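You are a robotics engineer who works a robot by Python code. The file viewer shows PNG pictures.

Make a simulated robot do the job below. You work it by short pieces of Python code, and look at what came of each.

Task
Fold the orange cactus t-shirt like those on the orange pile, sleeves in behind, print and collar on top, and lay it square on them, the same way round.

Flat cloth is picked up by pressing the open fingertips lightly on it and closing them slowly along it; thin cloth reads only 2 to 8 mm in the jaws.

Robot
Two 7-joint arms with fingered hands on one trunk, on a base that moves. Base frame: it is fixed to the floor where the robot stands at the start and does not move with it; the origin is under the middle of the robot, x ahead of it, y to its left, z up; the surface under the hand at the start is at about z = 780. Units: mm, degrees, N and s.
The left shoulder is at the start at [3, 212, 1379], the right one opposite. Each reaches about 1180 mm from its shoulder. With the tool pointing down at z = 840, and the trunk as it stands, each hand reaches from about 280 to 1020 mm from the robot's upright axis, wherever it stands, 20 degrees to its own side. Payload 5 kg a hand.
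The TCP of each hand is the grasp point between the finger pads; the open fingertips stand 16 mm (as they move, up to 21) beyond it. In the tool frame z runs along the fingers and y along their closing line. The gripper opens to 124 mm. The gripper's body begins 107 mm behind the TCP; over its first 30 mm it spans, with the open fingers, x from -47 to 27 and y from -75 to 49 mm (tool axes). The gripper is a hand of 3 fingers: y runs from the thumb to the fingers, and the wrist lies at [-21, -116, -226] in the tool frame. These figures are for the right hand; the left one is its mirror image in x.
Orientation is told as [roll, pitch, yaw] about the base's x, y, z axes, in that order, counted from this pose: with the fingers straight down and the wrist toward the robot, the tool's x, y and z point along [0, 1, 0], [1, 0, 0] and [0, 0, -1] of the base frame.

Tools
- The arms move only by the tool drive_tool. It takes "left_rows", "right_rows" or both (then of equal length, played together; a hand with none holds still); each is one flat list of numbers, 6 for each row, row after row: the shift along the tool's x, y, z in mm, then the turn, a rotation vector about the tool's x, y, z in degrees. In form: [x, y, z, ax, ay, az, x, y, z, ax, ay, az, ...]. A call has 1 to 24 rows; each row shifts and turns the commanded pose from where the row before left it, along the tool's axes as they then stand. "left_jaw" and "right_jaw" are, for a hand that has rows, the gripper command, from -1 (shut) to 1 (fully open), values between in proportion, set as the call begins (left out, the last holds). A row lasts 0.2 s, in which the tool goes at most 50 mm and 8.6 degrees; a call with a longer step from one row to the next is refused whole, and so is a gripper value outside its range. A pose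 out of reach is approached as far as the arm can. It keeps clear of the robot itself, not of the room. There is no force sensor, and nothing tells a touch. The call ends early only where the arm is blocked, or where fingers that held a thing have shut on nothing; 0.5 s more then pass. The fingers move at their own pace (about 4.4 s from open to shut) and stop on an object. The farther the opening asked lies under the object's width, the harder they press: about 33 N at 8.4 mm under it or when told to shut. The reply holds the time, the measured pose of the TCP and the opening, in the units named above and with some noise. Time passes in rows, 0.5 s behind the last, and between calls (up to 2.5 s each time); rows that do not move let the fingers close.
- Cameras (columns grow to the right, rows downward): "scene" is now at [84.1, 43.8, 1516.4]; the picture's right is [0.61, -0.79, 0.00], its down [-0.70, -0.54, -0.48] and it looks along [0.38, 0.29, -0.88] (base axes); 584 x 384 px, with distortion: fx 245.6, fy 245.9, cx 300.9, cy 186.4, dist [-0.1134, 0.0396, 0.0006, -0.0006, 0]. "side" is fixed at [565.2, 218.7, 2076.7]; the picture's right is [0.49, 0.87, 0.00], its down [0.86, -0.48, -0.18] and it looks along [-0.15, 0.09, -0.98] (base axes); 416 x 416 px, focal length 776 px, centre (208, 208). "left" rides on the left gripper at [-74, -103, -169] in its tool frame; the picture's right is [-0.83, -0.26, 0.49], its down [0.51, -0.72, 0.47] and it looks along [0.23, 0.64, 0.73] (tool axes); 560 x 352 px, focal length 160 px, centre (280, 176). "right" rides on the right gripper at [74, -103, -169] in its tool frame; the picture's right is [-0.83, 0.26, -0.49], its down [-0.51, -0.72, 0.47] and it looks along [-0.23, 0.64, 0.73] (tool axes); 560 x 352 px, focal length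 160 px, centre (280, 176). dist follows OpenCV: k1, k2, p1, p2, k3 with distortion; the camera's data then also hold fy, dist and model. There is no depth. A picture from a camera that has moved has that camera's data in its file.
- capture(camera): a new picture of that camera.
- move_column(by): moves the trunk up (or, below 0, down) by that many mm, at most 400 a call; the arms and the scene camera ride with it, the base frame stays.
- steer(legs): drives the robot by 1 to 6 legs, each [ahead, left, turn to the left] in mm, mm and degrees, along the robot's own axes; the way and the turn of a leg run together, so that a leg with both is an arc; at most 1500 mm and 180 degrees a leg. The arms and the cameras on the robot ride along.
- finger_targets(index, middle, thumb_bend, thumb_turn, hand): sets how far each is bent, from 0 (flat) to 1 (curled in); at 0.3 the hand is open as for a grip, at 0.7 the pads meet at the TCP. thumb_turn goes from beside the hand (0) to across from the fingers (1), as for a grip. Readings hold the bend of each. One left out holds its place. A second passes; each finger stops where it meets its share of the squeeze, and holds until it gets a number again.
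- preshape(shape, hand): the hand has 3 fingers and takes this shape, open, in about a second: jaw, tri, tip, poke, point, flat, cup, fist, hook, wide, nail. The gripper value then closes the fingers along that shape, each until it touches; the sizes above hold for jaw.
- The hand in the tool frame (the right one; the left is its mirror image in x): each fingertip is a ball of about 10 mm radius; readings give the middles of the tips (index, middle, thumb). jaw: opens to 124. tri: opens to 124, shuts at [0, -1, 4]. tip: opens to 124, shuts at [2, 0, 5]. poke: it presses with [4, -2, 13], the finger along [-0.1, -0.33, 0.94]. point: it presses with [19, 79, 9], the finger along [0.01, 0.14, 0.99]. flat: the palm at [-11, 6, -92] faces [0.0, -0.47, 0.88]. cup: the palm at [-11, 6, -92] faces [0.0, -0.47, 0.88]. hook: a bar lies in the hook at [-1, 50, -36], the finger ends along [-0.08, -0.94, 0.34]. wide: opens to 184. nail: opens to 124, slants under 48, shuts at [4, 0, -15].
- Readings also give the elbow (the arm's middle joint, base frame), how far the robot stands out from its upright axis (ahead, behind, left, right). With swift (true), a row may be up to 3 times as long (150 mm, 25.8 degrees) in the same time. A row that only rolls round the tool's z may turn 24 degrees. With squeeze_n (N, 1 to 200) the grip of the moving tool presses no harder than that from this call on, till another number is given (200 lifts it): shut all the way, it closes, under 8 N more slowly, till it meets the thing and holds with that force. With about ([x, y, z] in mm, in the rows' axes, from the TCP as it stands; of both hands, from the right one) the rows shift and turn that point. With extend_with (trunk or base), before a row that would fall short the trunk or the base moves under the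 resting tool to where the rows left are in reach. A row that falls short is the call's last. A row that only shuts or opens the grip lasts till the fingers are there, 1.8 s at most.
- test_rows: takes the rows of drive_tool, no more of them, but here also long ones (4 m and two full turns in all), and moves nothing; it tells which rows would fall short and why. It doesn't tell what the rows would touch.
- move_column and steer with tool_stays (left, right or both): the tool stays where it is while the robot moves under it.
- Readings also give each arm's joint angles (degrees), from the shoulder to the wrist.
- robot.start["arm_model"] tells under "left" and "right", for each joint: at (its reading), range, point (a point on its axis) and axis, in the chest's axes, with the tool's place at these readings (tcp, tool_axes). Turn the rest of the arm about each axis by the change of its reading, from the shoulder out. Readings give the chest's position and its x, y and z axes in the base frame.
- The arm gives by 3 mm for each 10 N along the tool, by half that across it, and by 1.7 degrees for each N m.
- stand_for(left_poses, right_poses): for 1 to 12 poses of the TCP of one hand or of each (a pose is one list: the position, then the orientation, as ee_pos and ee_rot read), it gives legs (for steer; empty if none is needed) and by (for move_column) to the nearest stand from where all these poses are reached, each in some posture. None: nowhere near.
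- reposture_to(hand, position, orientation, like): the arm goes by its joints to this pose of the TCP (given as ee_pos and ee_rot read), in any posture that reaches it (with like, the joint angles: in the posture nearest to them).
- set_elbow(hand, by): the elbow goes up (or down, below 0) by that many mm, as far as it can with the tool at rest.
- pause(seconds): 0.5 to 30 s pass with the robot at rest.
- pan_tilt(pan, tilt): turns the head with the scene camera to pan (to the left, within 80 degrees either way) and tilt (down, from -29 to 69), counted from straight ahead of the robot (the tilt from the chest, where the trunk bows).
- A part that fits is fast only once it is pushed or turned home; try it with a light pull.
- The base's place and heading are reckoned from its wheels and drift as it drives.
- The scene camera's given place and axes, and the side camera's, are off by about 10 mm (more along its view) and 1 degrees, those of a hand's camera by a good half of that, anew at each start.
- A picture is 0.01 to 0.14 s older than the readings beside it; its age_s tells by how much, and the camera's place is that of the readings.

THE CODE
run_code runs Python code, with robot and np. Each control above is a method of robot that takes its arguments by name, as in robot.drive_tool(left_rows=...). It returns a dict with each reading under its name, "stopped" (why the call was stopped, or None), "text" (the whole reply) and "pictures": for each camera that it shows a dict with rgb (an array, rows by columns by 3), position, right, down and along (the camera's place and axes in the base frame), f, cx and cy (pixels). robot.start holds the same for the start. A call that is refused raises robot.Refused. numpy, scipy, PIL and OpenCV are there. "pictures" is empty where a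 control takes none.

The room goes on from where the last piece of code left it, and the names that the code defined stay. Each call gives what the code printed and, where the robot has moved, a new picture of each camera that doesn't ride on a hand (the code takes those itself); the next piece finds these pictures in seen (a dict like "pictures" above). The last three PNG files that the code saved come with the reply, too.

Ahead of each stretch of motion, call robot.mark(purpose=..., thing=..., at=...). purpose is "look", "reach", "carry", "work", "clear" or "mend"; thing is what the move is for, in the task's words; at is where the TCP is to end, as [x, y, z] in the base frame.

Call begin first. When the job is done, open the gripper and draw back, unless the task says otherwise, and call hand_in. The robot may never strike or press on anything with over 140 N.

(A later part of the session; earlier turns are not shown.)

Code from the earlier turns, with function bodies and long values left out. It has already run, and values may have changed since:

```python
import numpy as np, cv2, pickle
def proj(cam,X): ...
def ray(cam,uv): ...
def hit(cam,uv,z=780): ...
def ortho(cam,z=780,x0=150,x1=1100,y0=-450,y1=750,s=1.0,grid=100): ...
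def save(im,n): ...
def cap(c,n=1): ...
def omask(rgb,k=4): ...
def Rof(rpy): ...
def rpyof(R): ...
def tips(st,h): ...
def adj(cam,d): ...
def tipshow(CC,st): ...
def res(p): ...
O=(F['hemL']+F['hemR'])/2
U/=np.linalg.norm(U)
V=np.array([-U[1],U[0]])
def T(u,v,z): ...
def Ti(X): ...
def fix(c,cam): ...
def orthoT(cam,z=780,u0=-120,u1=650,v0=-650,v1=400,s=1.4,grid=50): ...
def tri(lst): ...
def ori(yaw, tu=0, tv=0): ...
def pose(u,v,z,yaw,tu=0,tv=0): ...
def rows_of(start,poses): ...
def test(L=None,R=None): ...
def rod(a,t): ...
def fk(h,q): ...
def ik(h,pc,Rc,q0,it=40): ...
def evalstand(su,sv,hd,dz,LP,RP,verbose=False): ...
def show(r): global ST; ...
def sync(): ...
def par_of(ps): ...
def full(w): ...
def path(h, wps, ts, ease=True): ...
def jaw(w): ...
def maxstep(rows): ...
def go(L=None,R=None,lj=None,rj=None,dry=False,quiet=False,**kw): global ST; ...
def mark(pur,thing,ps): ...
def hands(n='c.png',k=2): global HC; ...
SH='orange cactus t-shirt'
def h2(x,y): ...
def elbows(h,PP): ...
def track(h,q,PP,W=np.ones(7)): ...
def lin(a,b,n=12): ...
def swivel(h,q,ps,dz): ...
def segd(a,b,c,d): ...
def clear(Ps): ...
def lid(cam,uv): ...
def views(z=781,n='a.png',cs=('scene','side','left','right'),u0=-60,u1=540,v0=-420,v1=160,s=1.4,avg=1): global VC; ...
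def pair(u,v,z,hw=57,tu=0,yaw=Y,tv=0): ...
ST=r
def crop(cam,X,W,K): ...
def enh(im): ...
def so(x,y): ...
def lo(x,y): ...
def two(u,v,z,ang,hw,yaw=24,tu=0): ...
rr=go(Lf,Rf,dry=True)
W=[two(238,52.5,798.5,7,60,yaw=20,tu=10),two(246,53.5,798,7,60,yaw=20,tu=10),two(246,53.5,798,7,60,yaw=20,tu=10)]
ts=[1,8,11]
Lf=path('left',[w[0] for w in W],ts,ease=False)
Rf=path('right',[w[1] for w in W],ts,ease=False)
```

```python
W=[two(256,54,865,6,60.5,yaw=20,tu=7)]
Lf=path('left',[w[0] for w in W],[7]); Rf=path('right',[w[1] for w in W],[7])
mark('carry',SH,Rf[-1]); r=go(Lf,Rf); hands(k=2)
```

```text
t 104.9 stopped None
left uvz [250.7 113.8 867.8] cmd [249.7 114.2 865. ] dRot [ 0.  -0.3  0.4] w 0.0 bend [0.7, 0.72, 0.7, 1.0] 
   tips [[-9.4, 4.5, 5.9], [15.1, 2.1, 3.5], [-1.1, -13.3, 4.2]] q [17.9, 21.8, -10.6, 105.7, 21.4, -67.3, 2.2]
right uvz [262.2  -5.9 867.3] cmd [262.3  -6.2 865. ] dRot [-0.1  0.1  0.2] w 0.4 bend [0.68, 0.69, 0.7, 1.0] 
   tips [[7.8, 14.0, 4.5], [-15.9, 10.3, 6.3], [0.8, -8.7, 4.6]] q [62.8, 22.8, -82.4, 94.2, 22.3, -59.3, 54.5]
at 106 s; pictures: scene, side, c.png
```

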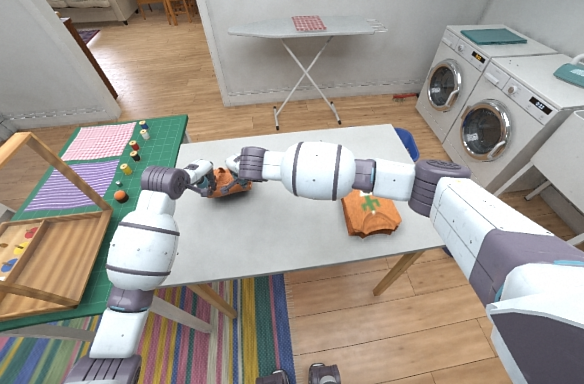

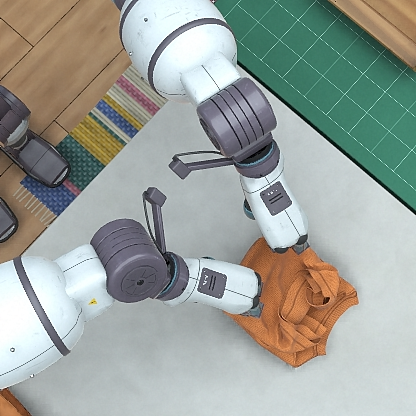

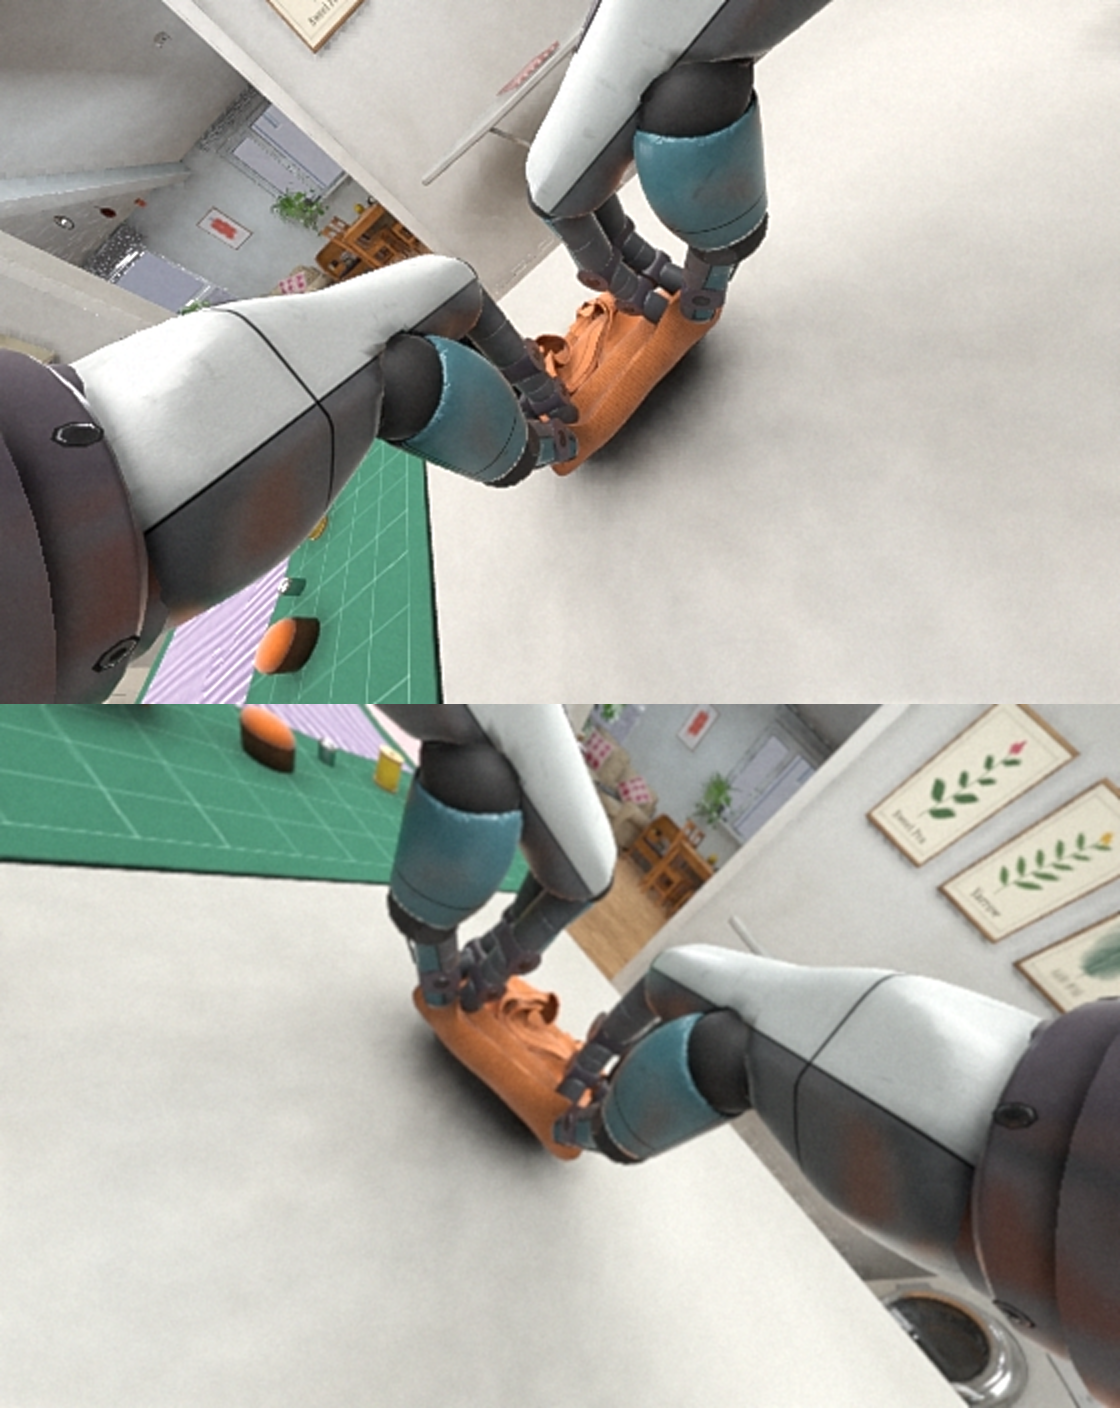

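```python
W=[two(285,35,960,5,61,yaw=20,tu=12),two(255,-70,1065,2,61,yaw=20,tu=16)]
ts=[7,16]
Lf=path('left',[w[0] for w in W],ts); Rf=path('right',[w[1] for w in W],ts)
rr=go(Lf,Rf,dry=True)
o=track('left',ST['left_joint angles'],Lf); print([round(clear(x[1])) for x in o[::2]],[x[0].round().tolist() for x in o[3::4]],[x[1][3].round().tolist() for x in o[3::4]])
if 'short' not in rr['text'] and min(x[0][5] for x in o)>-97:
    mark('carry',SH,Rf[-1]); r=go(Lf,Rf); print(Ti(r['left_elbow'])); hands()
    VS={c:fix(c,cap(c,3)) for c in('scene','side')}
    save(np.hstack([crop(VS['scene'],T(255,-70,930),45,8),crop(VS['side'],T(255,-70,930),90,4)]),'a.png')
```

```text
{'left_rows': (np.float64(22.6), np.float64(1.0)), 'right_rows': (np.float64(22.9), np.float64(1.0))}
[('every row is in reach', '')]
[240, 238, 236, 235, 242, 255, 267, 275] [[21.0, 22.0, -11.0, 107.0, 22.0, -70.0, 2.0], [24.0, 21.0, -11.0, 111.0, 21.0, -73.0, 3.0], [28.0, 18.0, -15.0, 117.0, 17.0, -80.0, 6.0], [30.0, 16.0, -18.0, 120.0, 15.0, -84.0, 8.0]] [[-272.0, 267.0, 953.0], [-245.0, 263.0, 962.0], [-219.0, 238.0, 964.0], [-201.0, 217.0, 966.0]]
t 111.1 stopped None
left uvz [ 252.9  -10.4 1066.7] cmd [ 252.9   -9.  1065. ] dRot [-0.1 -0.1  0. ] w 0.0 bend [0.7, 0.72, 0.7, 1.0] 
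   tips [[-9.4, 4.5, 5.9], [15.1, 2.1, 3.5], [-1.1, -13.3, 4.2]] q [30.1, 15.6, -17.8, 119.9, 14.6, -84.0, 7.7]
right uvz [ 256.8 -131.7 1065.7] cmd [ 257.1 -131.  1065. ] dRot [-0.1  0.1  0.1] w 0.4 bend [0.68, 0.69, 0.7, 1.0] 
   tips [[7.8, 14.0, 4.5], [-15.9, 10.3, 6.3], [0.8, -8.7, 4.6]] q [70.3, 39.7, -74.6, 116.6, 26.2, -69.0, 54.8]
[-201.34604364  214.37552354  966.9       ]
at 112 s; pictures: scene, side, c.png, a.png
```

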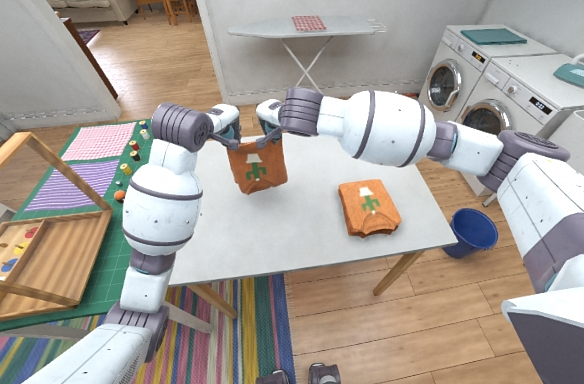

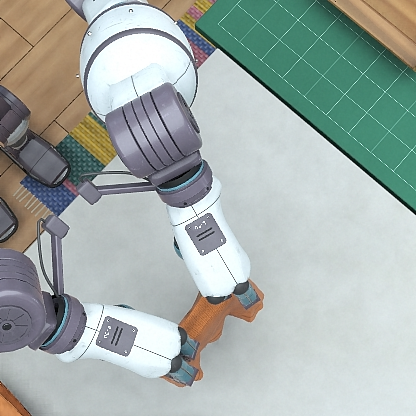

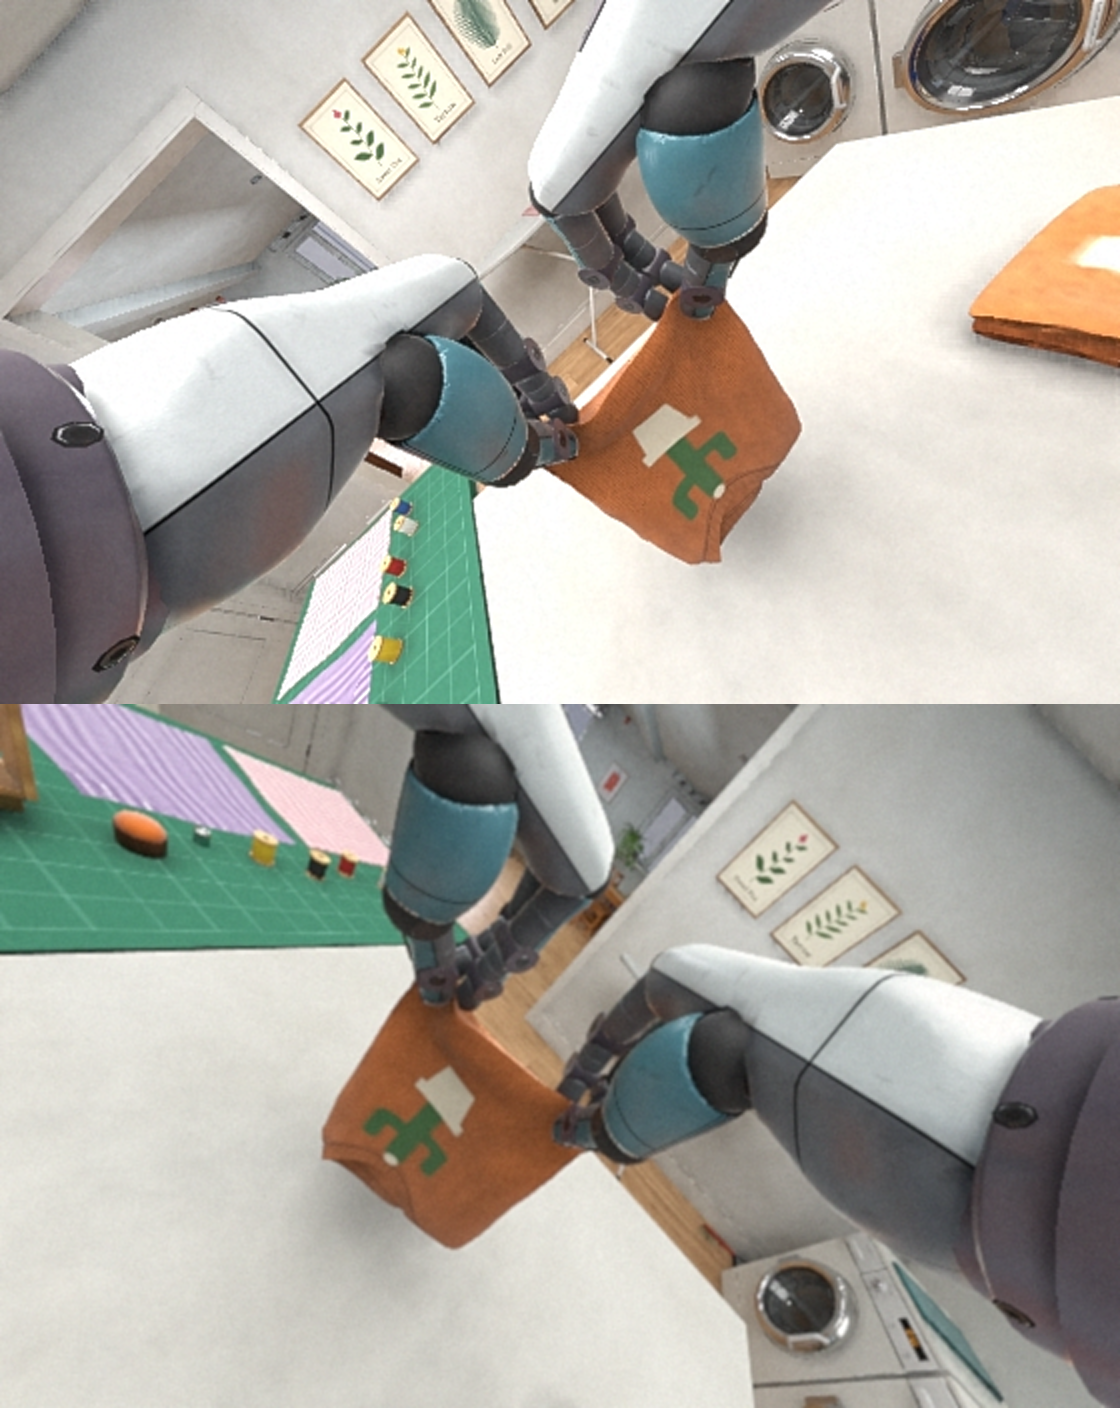

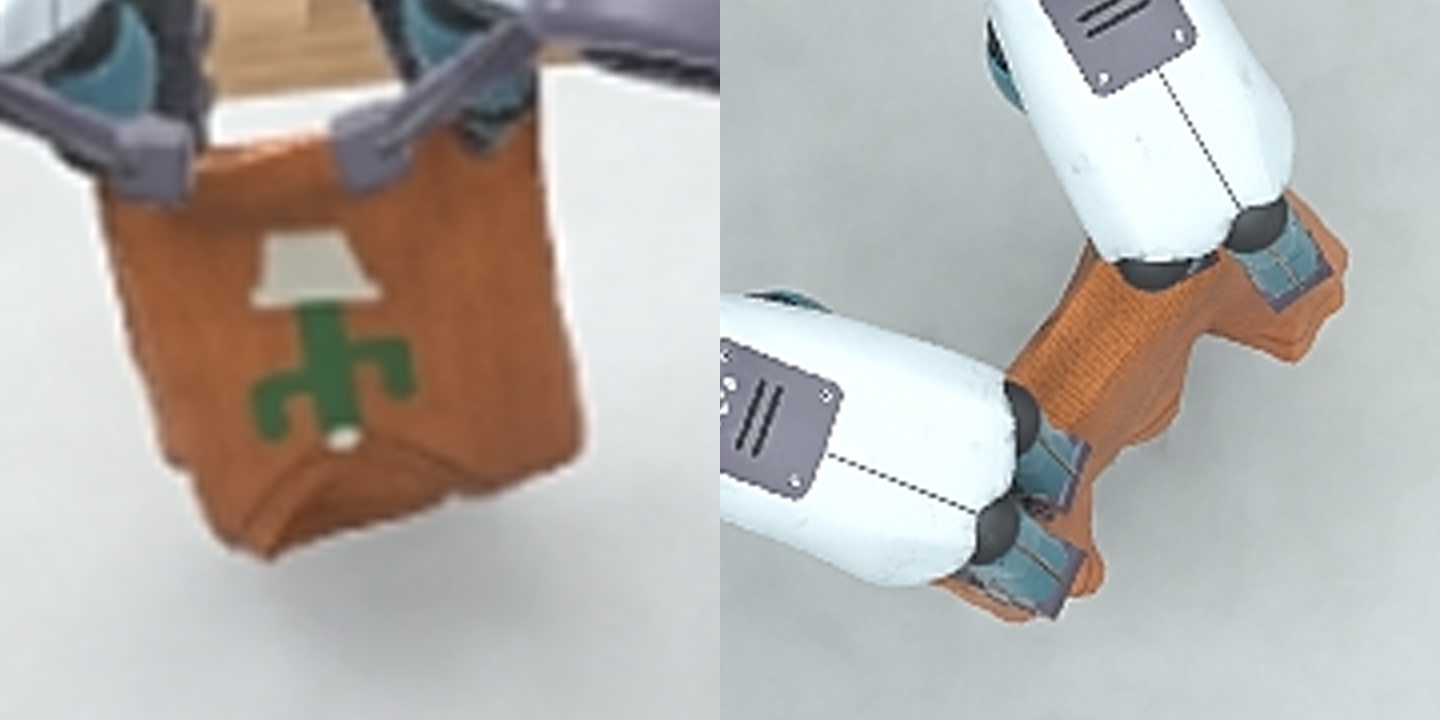

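```python
cl=fix('left',cap('left',3)); cr=fix('right',cap('right',3)); cs=VS['scene']; c0=proj(cs,T(255,-70,930))-.5
def sco(x,y): return c0+(np.array([x,y])-360)/8
def hh(x,y): return np.array([x+.5,y+.5])/2-.5
pts={'dot':((719,491),(390,1158),(343,438)),'potTL':((632,432),(444,1067),(264,235)),'potTR':((669,403),(474,1099),(340,231)),'collarL':((721,561),(323,1159),(268,558)),'shoulderR':((801,428),(455,1248),(583,452))}
for k,(a_,b_,c_) in pts.items():
    X=tri([(cl,hh(*a_)),(cr,hh(b_[0],b_[1]-704))]); X2=tri([(cl,hh(*a_)),(cr,hh(b_[0],b_[1]-704)),(cs,sco(*c_))]); print(k,Ti(X).round(),Ti(X2).round())
def orthoV(cam,u,v0=-190,v1=50,z0=800,z1=1110,s=2.4):
    Z,Vv=np.meshgrid(np.arange(z1,z0,-1/s),np.arange(v1,v0,-1/s),indexing='ij')
    XY=O+u*U+Vv[...,None]*V
    uv=(proj(cam,np.concatenate([XY,Z[...,None]],-1))-.5).astype(np.float32)
    im=cv2.remap(np.ascontiguousarray(cam['rgb']),uv[...,0],uv[...,1],cv2.INTER_CUBIC); ov=im.copy()
    for g in range(int(np.ceil(z0/25))*25,z1,25): cv2.line(ov,(0,int((z1-g)*s)),(9999,int((z1-g)*s)),(0,0,255),1)
    for g in range(int(np.ceil(v0/25))*25,v1,25): cv2.line(ov,(int((v1-g)*s),0),(int((v1-g)*s),9999),(0,0,255),1)
    im=cv2.addWeighted(im,.8,ov,.2,0)
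    for g in range(int(np.ceil(z0/50))*50,z1,50): cv2.putText(im,str(g),(2,int((z1-g)*s)),0,.45,(0,0,200),1)
    for g in range(int(np.ceil(v0/50))*50,v1,50): cv2.putText(im,str(g),(int((v1-g)*s),12),0,.45,(0,0,200),1)
    return im
save(np.hstack([orthoV(c_,248) for c_ in(cl,cs,cr)]),'a.png')
```

```text
dot [253. -58. 878.] [248. -58. 889.]
potTL [ 265.  -41. 1001.] [267. -41. 997.]
potTR [ 256.  -76. 1009.] [ 255.  -75. 1008.]
collarL [235. -12. 817.] [230. -14. 832.]
shoulderR [ 281. -174.  800.] [ 261. -163.  844.]
at 112 s; pictures: a.png
```

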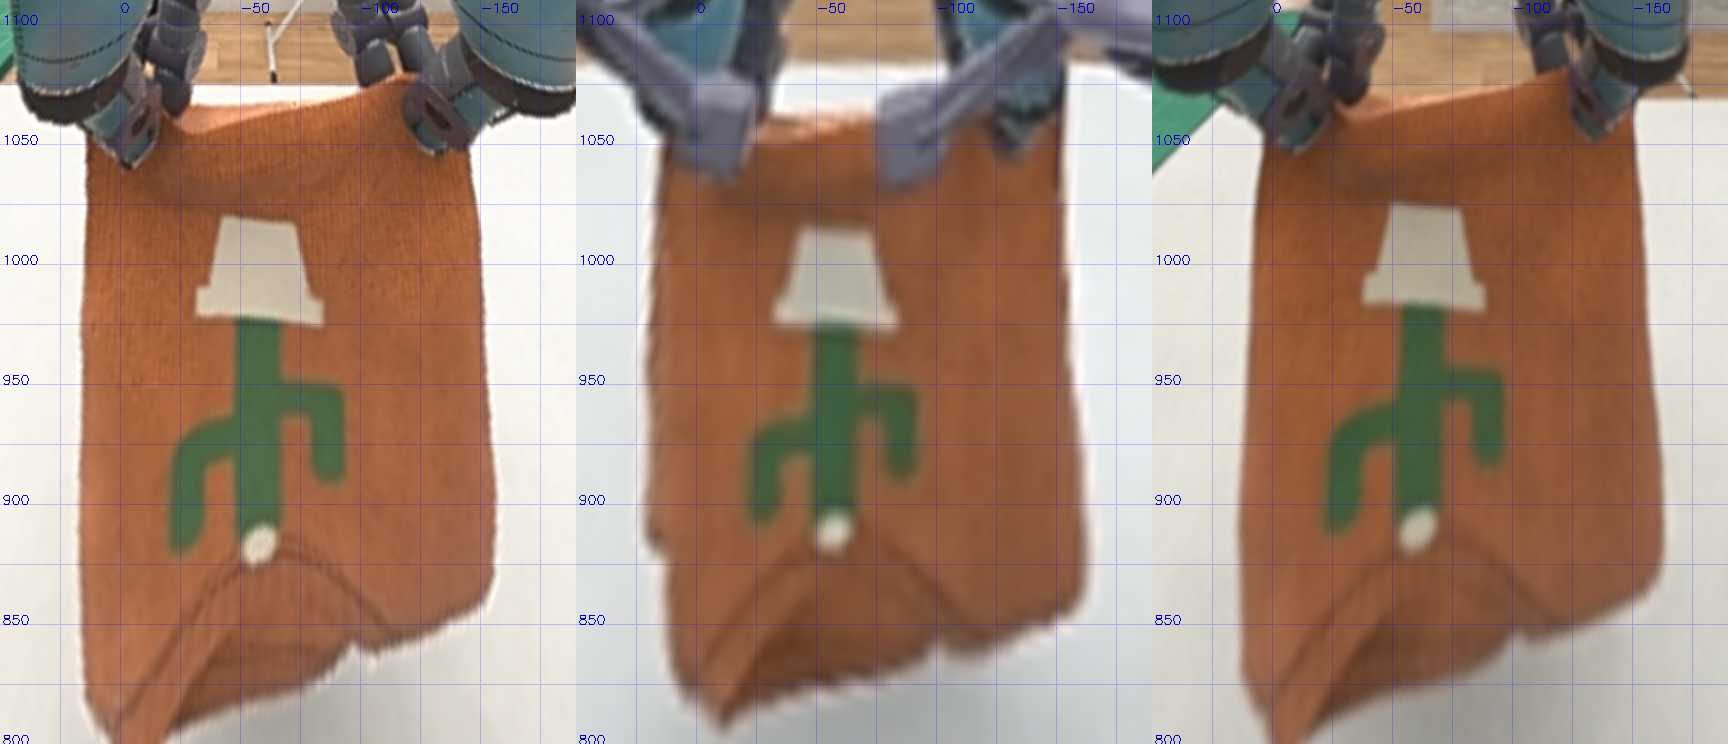

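```python
print('things on the right',[Ti(hit(cs,uv,0)).round() for uv in((497,216),(527,266),(474,240))])
W=[two(110,-215,1072,2,61.5,yaw=20,tu=16),two(-20,-452,1085,2,61.5,yaw=20,tu=14)]
ts=[11,24]
Lf=path('left',[w[0] for w in W],ts); Rf=path('right',[w[1] for w in W],ts)
rr=go(Lf,Rf,dry=True)
for h,PP in(('left',Lf),('right',Rf)):
    o=track(h,ST[h+'_joint angles'],PP); print([x[0].round().tolist() for x in o[3::4]],[x[1][3].round().tolist() for x in o[3::4]])
L1_=path('left',[W[0][0]],[12]); R1_=path('right',[W[0][1]],[12])
if 'short' not in rr['text']:
    mark('carry',SH,pose(243,-446,835,0)); r=go(L1_,R1_); print(Ti(r['left_elbow']),Ti(r['right_elbow'])); hands()
    VS={c:fix(c,cap(c,3)) for c in('scene','side')}
    save(np.hstack([crop(VS['scene'],T(110,-215,930),45,8),crop(VS['side'],T(110,-215,930),90,4)]),'a.png')
```

```text
things on the right [array([  376., -1778.,     0.]), array([  -20., -1737.,     0.]), array([  222., -1470.,     0.])]
{'left_rows': (np.float64(27.8), np.float64(0.2)), 'right_rows': (np.float64(27.8), np.float64(0.2))}
[('right hand would fall short', 'row 15, 16, 17 (row 15: joint 4 at its end (1 is at the shoulder); short by 10.0 mm and 0.0 degrees; another posture of the arm reaches the last pose; with extend_with the robot looks for a place from which the rows are in reach)')]
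[[28.0, 14.0, -20.0, 124.0, 11.0, -87.0, 10.0], [25.0, 10.0, -28.0, 131.0, 2.0, -92.0, 14.0], [24.0, 5.0, -37.0, 134.0, -8.0, -97.0, 17.0], [24.0, -3.0, -49.0, 132.0, -19.0, -102.0, 21.0], [24.0, -11.0, -59.0, 127.0, -27.0, -105.0, 25.0], [24.0, -14.0, -62.0, 123.0, -30.0, -106.0, 28.0]] [[-213.0, 201.0, 956.0], [-234.0, 163.0, 939.0], [-247.0, 116.0, 929.0], [-253.0, 47.0, 930.0], [-261.0, -23.0, 940.0], [-266.0, -53.0, 948.0]]
[[69.0, 45.0, -74.0, 123.0, 26.0, -69.0, 56.0], [66.0, 56.0, -74.0, 133.0, 25.0, -68.0, 58.0], [63.0, 69.0, -73.0, 141.0, 25.0, -62.0, 58.0], [61.0, 87.0, -73.0, 144.0, 27.0, -48.0, 57.0], [59.0, 104.0, -75.0, 144.0, 32.0, -31.0, 52.0], [56.0, 110.0, -75.0, 143.0, 35.0, -22.0, 47.0]] [[-87.0, -638.0, 1217.0], [-154.0, -704.0, 1236.0], [-238.0, -761.0, 1275.0], [-359.0, -802.0, 1352.0], [-470.0, -800.0, 1435.0], [-508.0, -788.0, 1472.0]]
at 112 s; pictures: scene, side
```

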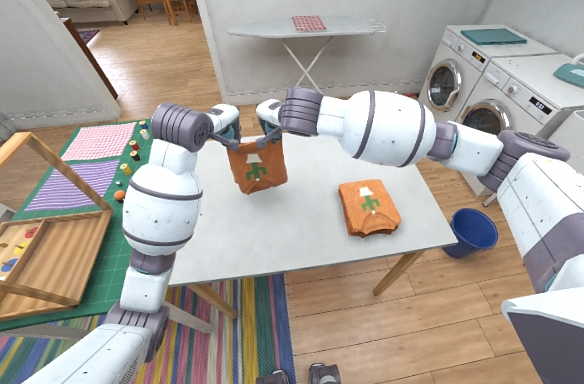

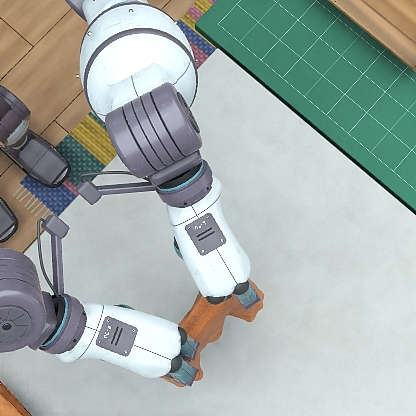

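```python
def two2(u,v,z,ang,hw,tl,tr,yaw=20):
    l,r_=two(u,v,z,ang,hw,yaw=yaw); return l[:4]+(tl,0),r_[:4]+(tr,0)
for tl,tr in((12,-8),(5,-5)):
    W=[two2(125,-225,1072,2,61.5,tl+2,tr+6),two2(-15,-452,1078,2,61.5,tl,tr),two2(120,-449,945,2,61.5,-5,-15),two2(243,-446,836,2,61.5,-28,-28)]
    ts=[6,12,18,24]
    Lf=path('left',[w[0] for w in W],ts); Rf=path('right',[w[1] for w in W],ts)
    rr=go(Lf,Rf,dry=True)
    for h,PP in(('left',Lf),('right',Rf)):
        o=track(h,ST[h+'_joint angles'],PP); print([x[0].round().tolist() for x in o[2::3]],[x[1][3].round().tolist() for x in o[2::3]])
```

```text
{'left_rows': (np.float64(59.0), np.float64(5.1)), 'right_rows': (np.float64(58.9), np.float64(4.1))}
[('every row is in reach', '')]
[[28.0, 12.0, -23.0, 125.0, 9.0, -89.0, 11.0], [26.0, 5.0, -35.0, 131.0, -4.0, -97.0, 17.0], [25.0, -6.0, -52.0, 129.0, -20.0, -104.0, 24.0], [25.0, -14.0, -61.0, 122.0, -27.0, -107.0, 29.0], [25.0, -13.0, -54.0, 115.0, -20.0, -102.0, 28.0], [28.0, -14.0, -43.0, 99.0, -9.0, -95.0, 26.0], [36.0, -18.0, -33.0, 76.0, 1.0, -91.0, 22.0], [45.0, -20.0, -27.0, 56.0, 7.0, -86.0, 19.0]] [[-212.0, 185.0, 953.0], [-226.0, 118.0, 938.0], [-242.0, 19.0, 938.0], [-257.0, -50.0, 950.0], [-254.0, -43.0, 949.0], [-226.0, -46.0, 961.0], [-166.0, -68.0, 1003.0], [-113.0, -84.0, 1052.0]]
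[[71.0, 47.0, -73.0, 122.0, 37.0, -70.0, 53.0], [70.0, 62.0, -71.0, 130.0, 53.0, -68.0, 47.0], [67.0, 86.0, -70.0, 136.0, 66.0, -56.0, 34.0], [66.0, 100.0, -72.0, 135.0, 79.0, -48.0, 18.0], [64.0, 90.0, -73.0, 126.0, 77.0, -51.0, 18.0], [63.0, 76.0, -75.0, 110.0, 76.0, -52.0, 14.0], [64.0, 62.0, -76.0, 89.0, 82.0, -58.0, 5.0], [65.0, 53.0, -77.0, 74.0, 86.0, -62.0, -2.0]] [[-95.0, -654.0, 1235.0], [-183.0, -734.0, 1277.0], [-346.0, -801.0, 1355.0], [-448.0, -804.0, 1412.0], [-380.0, -805.0, 1370.0], [-288.0, -784.0, 1305.0], [-197.0, -734.0, 1249.0], [-141.0, -688.0, 1220.0]]
{'left_rows': (np.float64(59.0), np.float64(5.2)), 'right_rows': (np.float64(58.9), np.float64(3.4))}
[('every row is in reach', '')]
[[30.0, 12.0, -23.0, 124.0, 11.0, -93.0, 12.0], [30.0, 4.0, -33.0, 129.0, 2.0, -104.0, 18.0], [29.0, -7.0, -50.0, 127.0, -12.0, -110.0, 26.0], [29.0, -15.0, -59.0, 121.0, -19.0, -113.0, 32.0], [28.0, -13.0, -54.0, 114.0, -14.0, -105.0, 31.0], [30.0, -12.0, -46.0, 99.0, -6.0, -95.0, 29.0], [38.0, -15.0, -37.0, 77.0, 4.0, -90.0, 25.0], [46.0, -19.0, -31.0, 56.0, 11.0, -86.0, 21.0]] [[-199.0, 182.0, 958.0], [-201.0, 110.0, 949.0], [-214.0, 14.0, 951.0], [-229.0, -54.0, 963.0], [-227.0, -37.0, 958.0], [-208.0, -29.0, 964.0], [-156.0, -51.0, 1003.0], [-105.0, -73.0, 1053.0]]
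[[70.0, 47.0, -73.0, 123.0, 35.0, -70.0, 53.0], [70.0, 63.0, -71.0, 131.0, 49.0, -67.0, 49.0], [67.0, 87.0, -71.0, 137.0, 62.0, -53.0, 36.0], [65.0, 101.0, -72.0, 136.0, 75.0, -45.0, 20.0], [64.0, 91.0, -73.0, 127.0, 75.0, -49.0, 19.0], [63.0, 76.0, -75.0, 110.0, 76.0, -52.0, 14.0], [64.0, 62.0, -76.0, 89.0, 82.0, -58.0, 5.0], [65.0, 53.0, -77.0, 74.0, 86.0, -62.0, -2.0]] [[-97.0, -656.0, 1233.0], [-189.0, -738.0, 1277.0], [-356.0, -802.0, 1359.0], [-458.0, -803.0, 1419.0], [-385.0, -805.0, 1373.0], [-288.0, -784.0, 1305.0], [-196.0, -734.0, 1249.0], [-141.0, -688.0, 1220.0]]
at 112 s; pictures: scene, side
```

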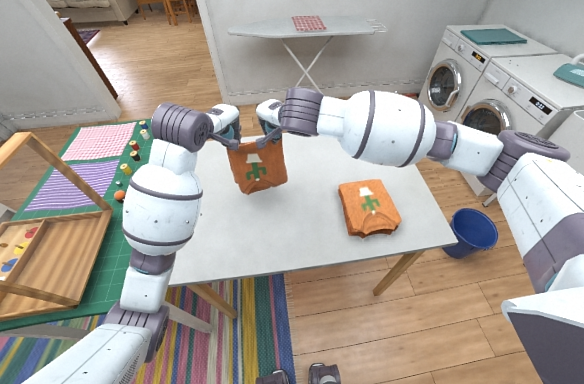

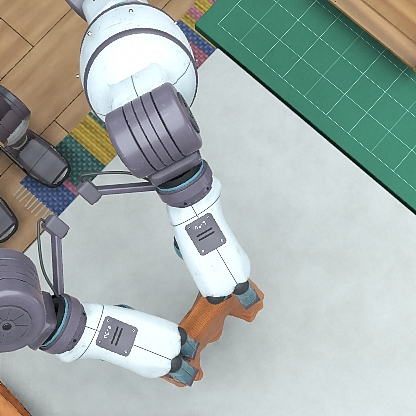

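```python
w=two2(115,-215,1074,2,61.5,13,-3)
Lf=path('left',[w[0]],[12]); Rf=path('right',[w[1]],[12])
rr=go(Lf,Rf,dry=True)
if 'short' not in rr['text']:
    mark('carry',SH,pose(243,-446,835,0)); r=go(Lf,Rf); print(Ti(r['left_elbow']),Ti(r['right_elbow'])); hands()
    VS={c:fix(c,cap(c,3)) for c in('scene','side')}
    save(np.hstack([crop(VS['scene'],T(115,-215,930),45,8),crop(VS['side'],T(115,-215,930),72,5)]),'a.png')
```

```text
{'left_rows': (np.float64(24.9), np.float64(0.4)), 'right_rows': (np.float64(25.0), np.float64(2.4))}
[('every row is in reach', '')]
t 114.4 stopped None
left uvz [ 112.7 -154.8 1074.7] cmd [ 112.9 -153.5 1074. ] dRot [-0.2 -0.2  0.1] w 0.0 bend [0.7, 0.72, 0.7, 1.0] 
   tips [[-9.4, 4.5, 5.9], [15.1, 2.1, 3.5], [-1.1, -13.3, 4.2]] q [32.1, 13.4, -40.5, 132.6, 2.5, -99.0, 27.7]
right uvz [ 117.2 -276.7 1075.6] cmd [ 117.1 -276.5 1074. ] dRot [-0.1 -0.1  0.1] w 0.0 bend [0.69, 0.69, 0.7, 1.0] 
   tips [[7.8, 14.0, 4.5], [-15.1, 9.3, 5.7], [0.8, -8.7, 4.6]] q [70.8, 61.4, -71.0, 130.7, 53.9, -70.1, 48.3]
[-189.60272718  185.2998547   965.2       ] [-176.8981487 -731.5215694 1276.       ]
at 116 s; pictures: scene, side, c.png, a.png
```

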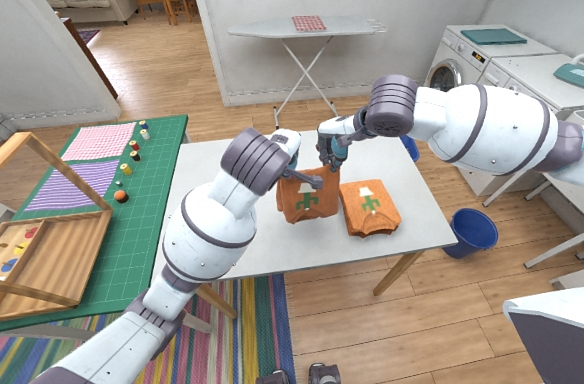

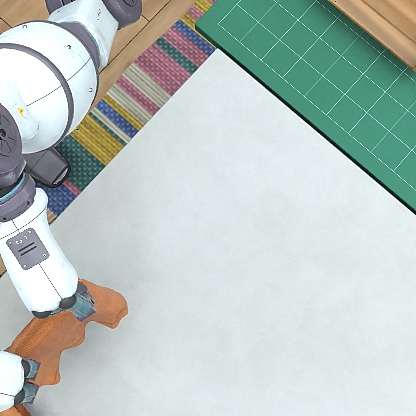

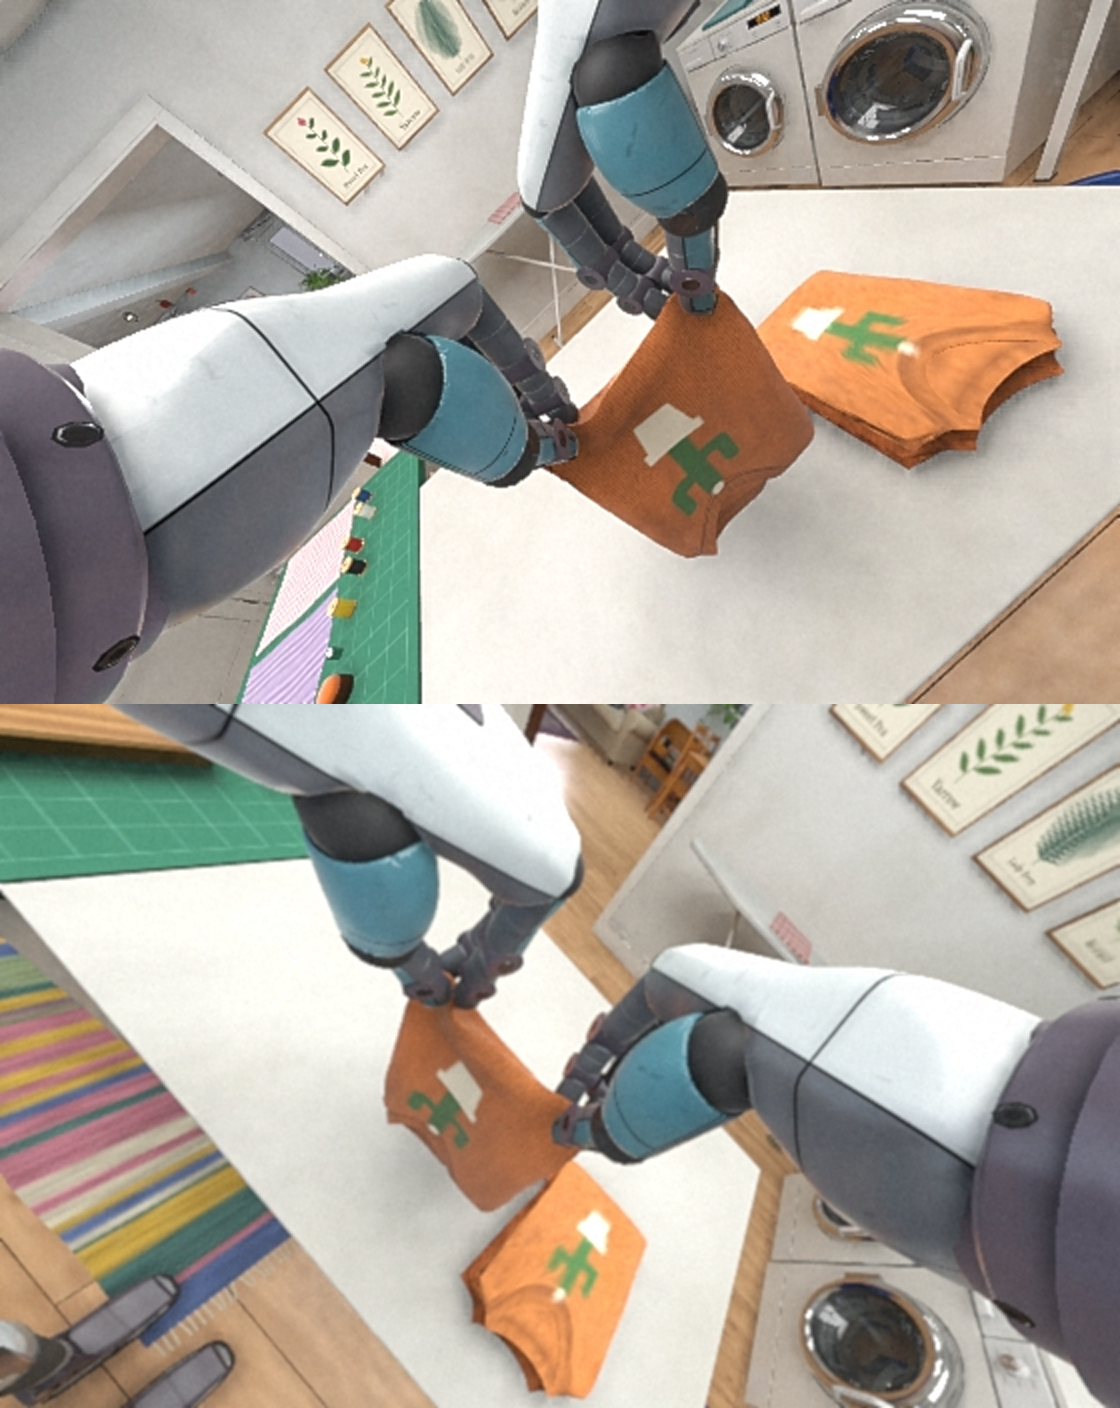

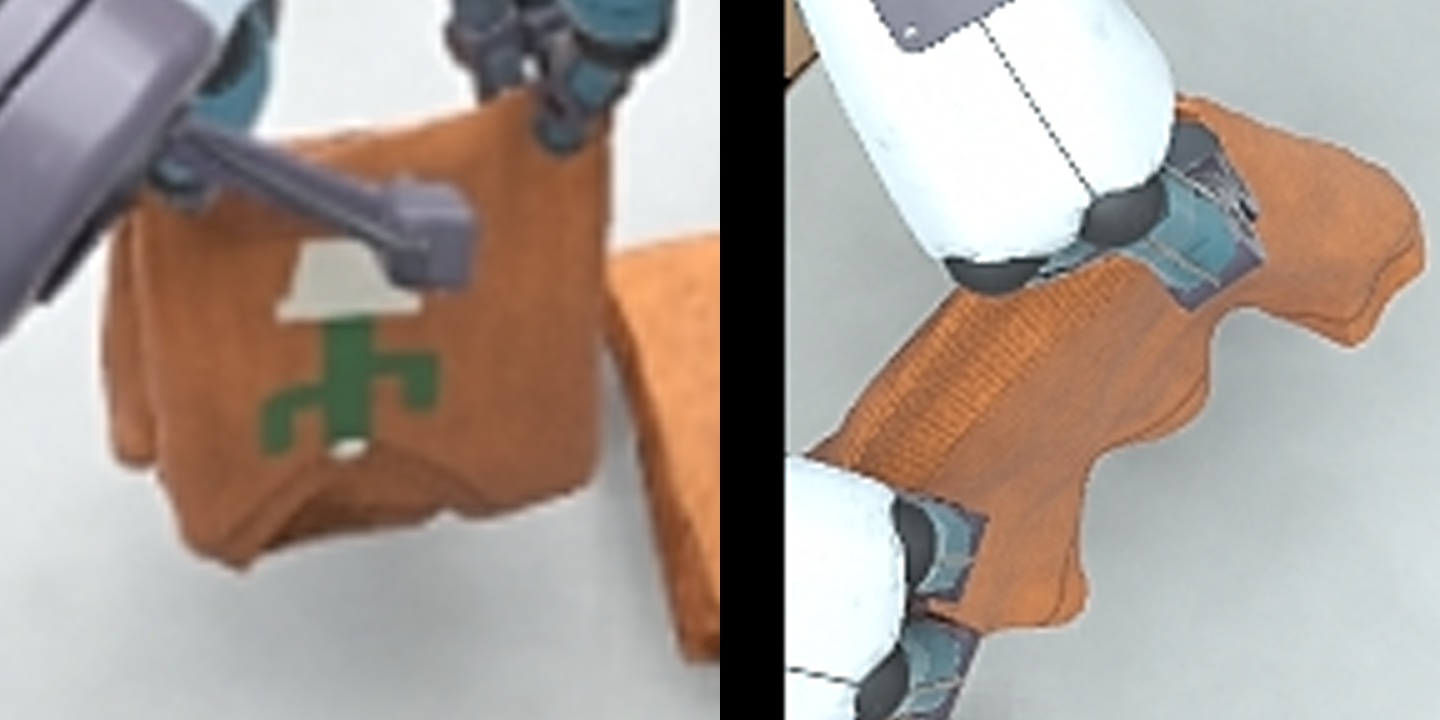

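```python
w=two2(-22,-452,1072,2,61.5,12,-8)
Lf=path('left',[w[0]],[15]); Rf=path('right',[w[1]],[15])
rr=go(Lf,Rf,dry=True)
if 'short' not in rr['text']:
    mark('carry',SH,pose(243,-446,835,0)); r=go(Lf,Rf); print(Ti(r['left_elbow']),Ti(r['right_elbow'])); hands()
    views(z=811,u0=-60,u1=300,v0=-600,v1=-300,s=2,cs=('scene','left','right'))
```

```text
{'left_rows': (np.float64(27.3), np.float64(0.1)), 'right_rows': (np.float64(27.3), np.float64(0.5))}
[('every row is in reach', '')]
t 118.9 stopped None
left uvz [ -23.7 -392.1 1073.3] cmd [ -24.1 -390.5 1072. ] dRot [-0.2 -0.2  0.1] w 0.0 bend [0.7, 0.72, 0.7, 1.0] 
   tips [[-9.4, 4.5, 5.9], [15.1, 2.1, 3.5], [-1.1, -13.3, 4.2]] q [49.5, -3.8, -75.8, 122.5, -3.5, -114.4, 59.1]
right uvz [ -20.3 -513.6 1074.1] cmd [ -19.9 -513.5 1072. ] dRot [ 0.1 -0.2 -0.2] w 0.0 bend [0.69, 0.69, 0.7, 1.0] 
   tips [[7.8, 14.0, 4.5], [-15.1, 9.3, 5.7], [0.8, -8.7, 4.6]] q [64.3, 100.5, -71.5, 135.5, 77.6, -47.2, 19.1]
[ -86.37807085   29.89946755 1035.9       ] [-453.68065089 -803.96648972 1417.        ]
at 120 s; pictures: scene, side, c.png, a.png
```

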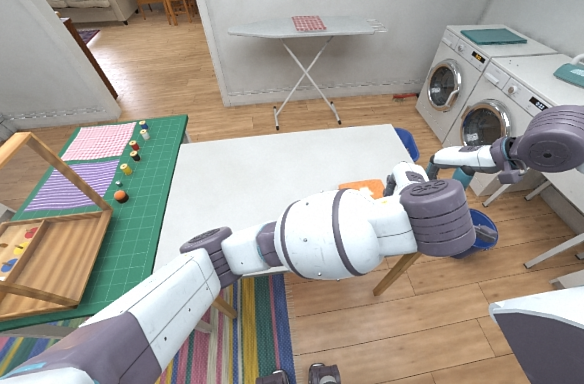

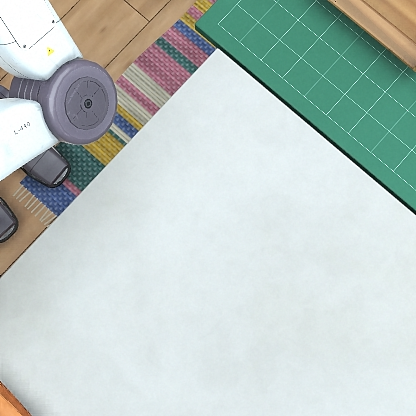

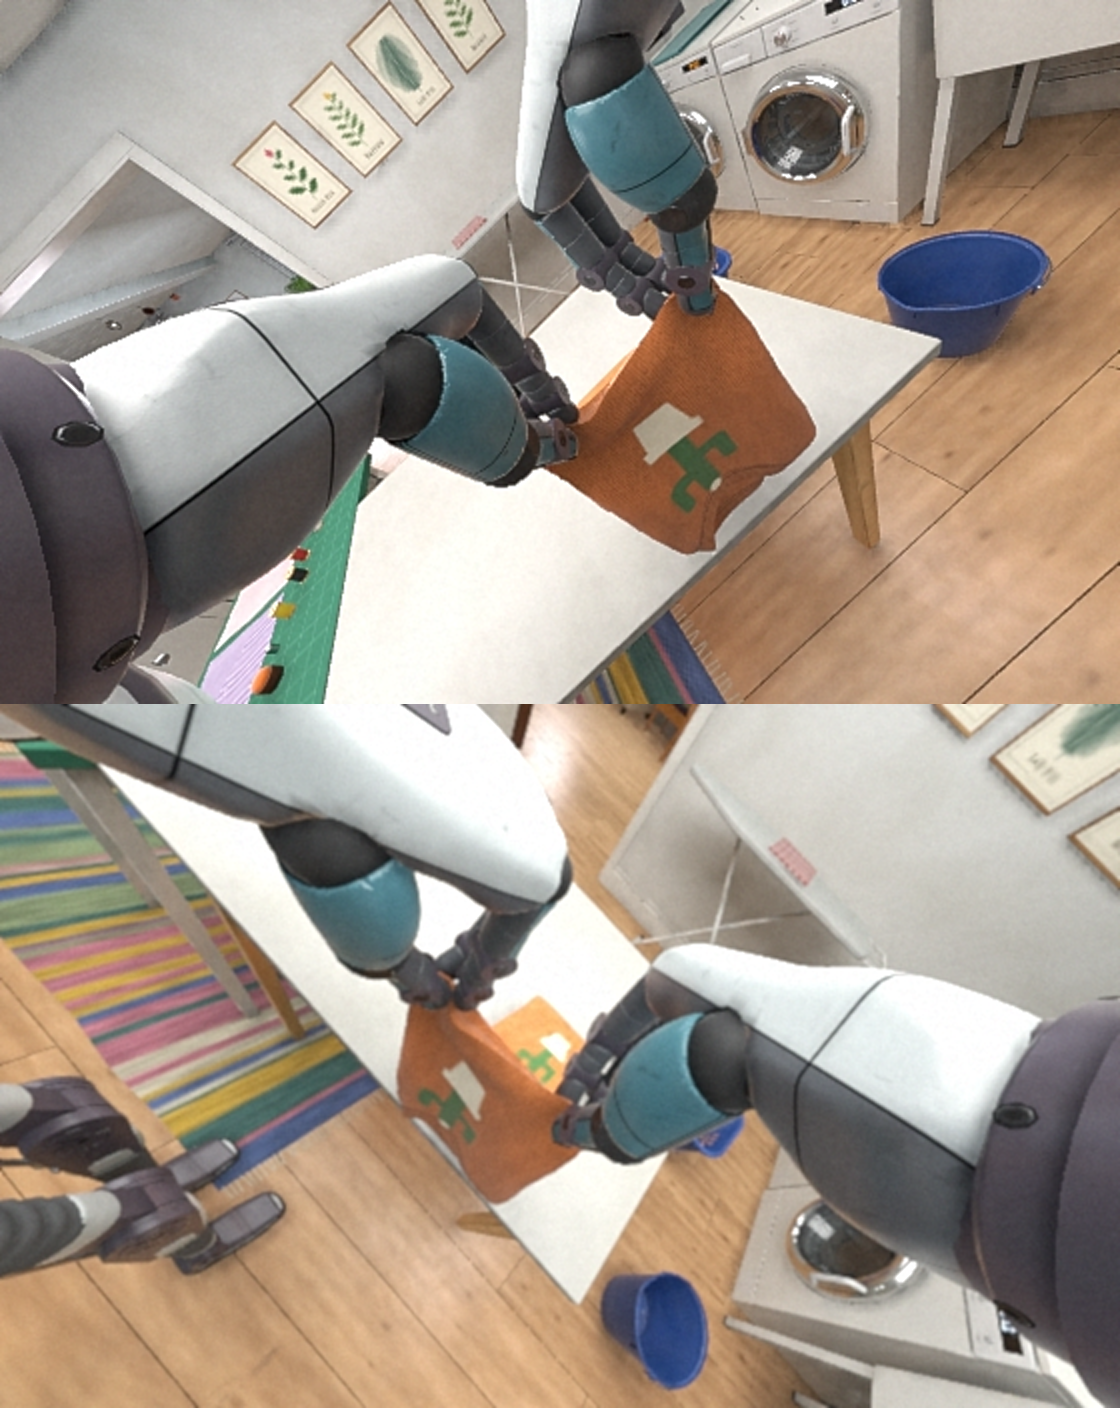

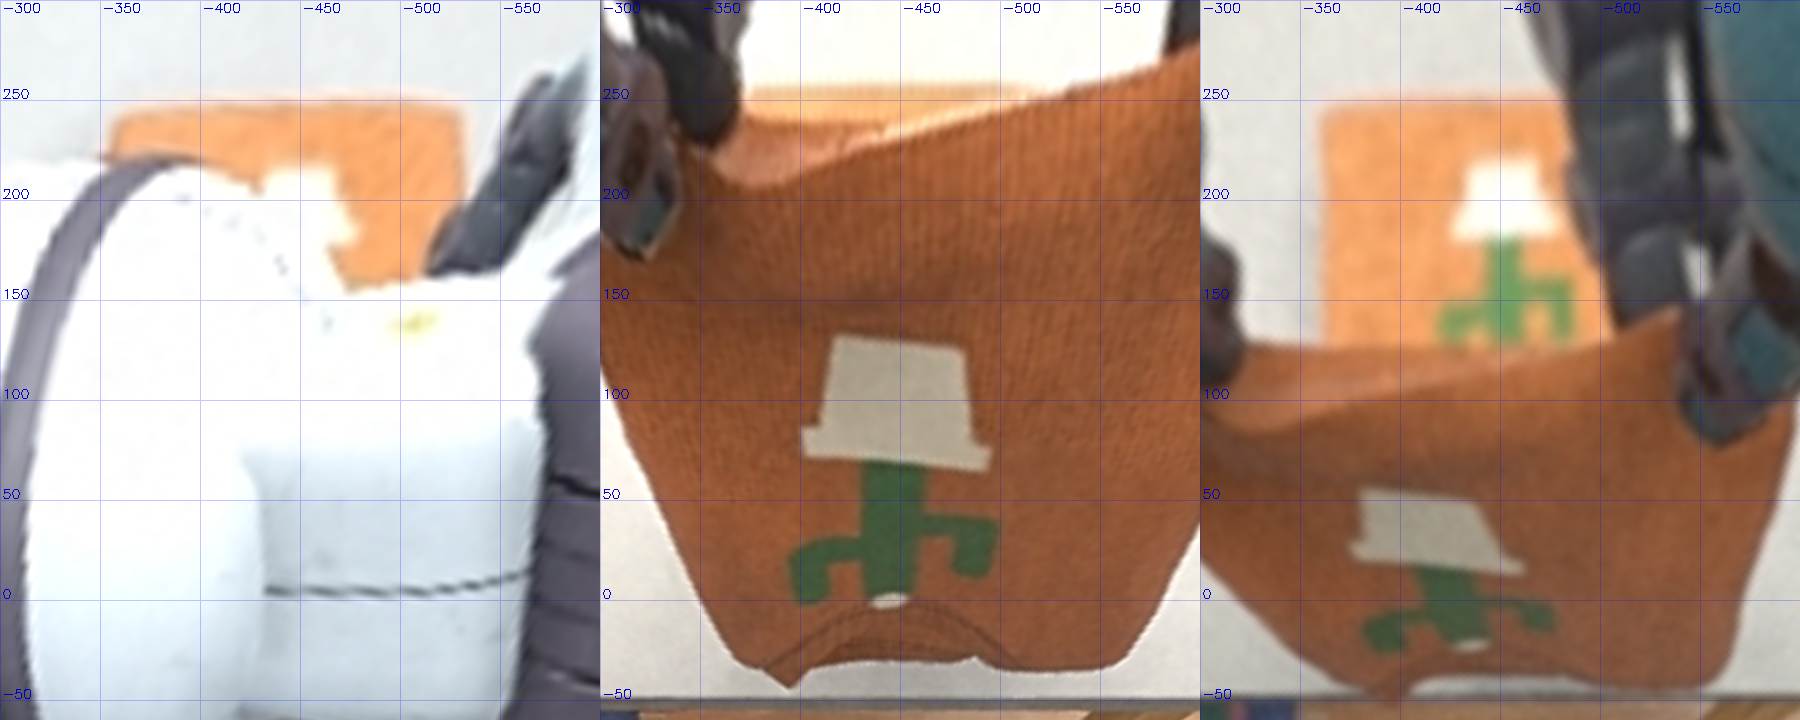

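```python
W=[two2(20,-451,1040,2,61.5,10,-9),two2(110,-449,957,2,61.5,-3,-15),two2(180,-447.5,893,2,61.5,-16,-22),two2(238,-446,840,2,61.5,-28,-28)]
ts=[5,12,18,24]
Lf=path('left',[w[0] for w in W],ts); Rf=path('right',[w[1] for w in W],ts)
rr=go(Lf,Rf,dry=True)
if 'short' not in rr['text']:
    mark('carry',SH,Rf[-1]); r=go(Lf[:15],Rf[:15]); hands()
    views(z=825,u0=-60,u1=300,v0=-600,v1=-300,s=2,cs=('scene','left','right'))
```

```text
{'left_rows': (np.float64(19.0), np.float64(2.6)), 'right_rows': (np.float64(19.0), np.float64(1.3))}
[('every row is in reach', '')]
t 123.2 stopped None
left uvz [ 143.9 -388.5  925.5] cmd [ 144.1 -386.8  923.8] dRot [ 0.2 -0.2  0.1] w 0.0 bend [0.7, 0.72, 0.7, 1.0] 
   tips [[-9.4, 4.5, 5.9], [15.1, 2.1, 3.5], [-1.5, -12.0, 4.1]] q [53.5, 1.4, -67.6, 92.7, 23.1, -89.0, 55.1]
right uvz [ 149.4 -509.6  924.6] cmd [ 148.4 -509.7  923.8] dRot [-0.   0.   0.2] w 0.0 bend [0.69, 0.69, 0.7, 1.0] 
   tips [[7.8, 14.0, 4.5], [-15.1, 9.3, 5.7], [0.8, -8.7, 4.6]] q [64.4, 71.4, -76.1, 103.0, 79.3, -55.1, 10.8]
at 123 s; pictures: scene, side, c.png, a.png
```

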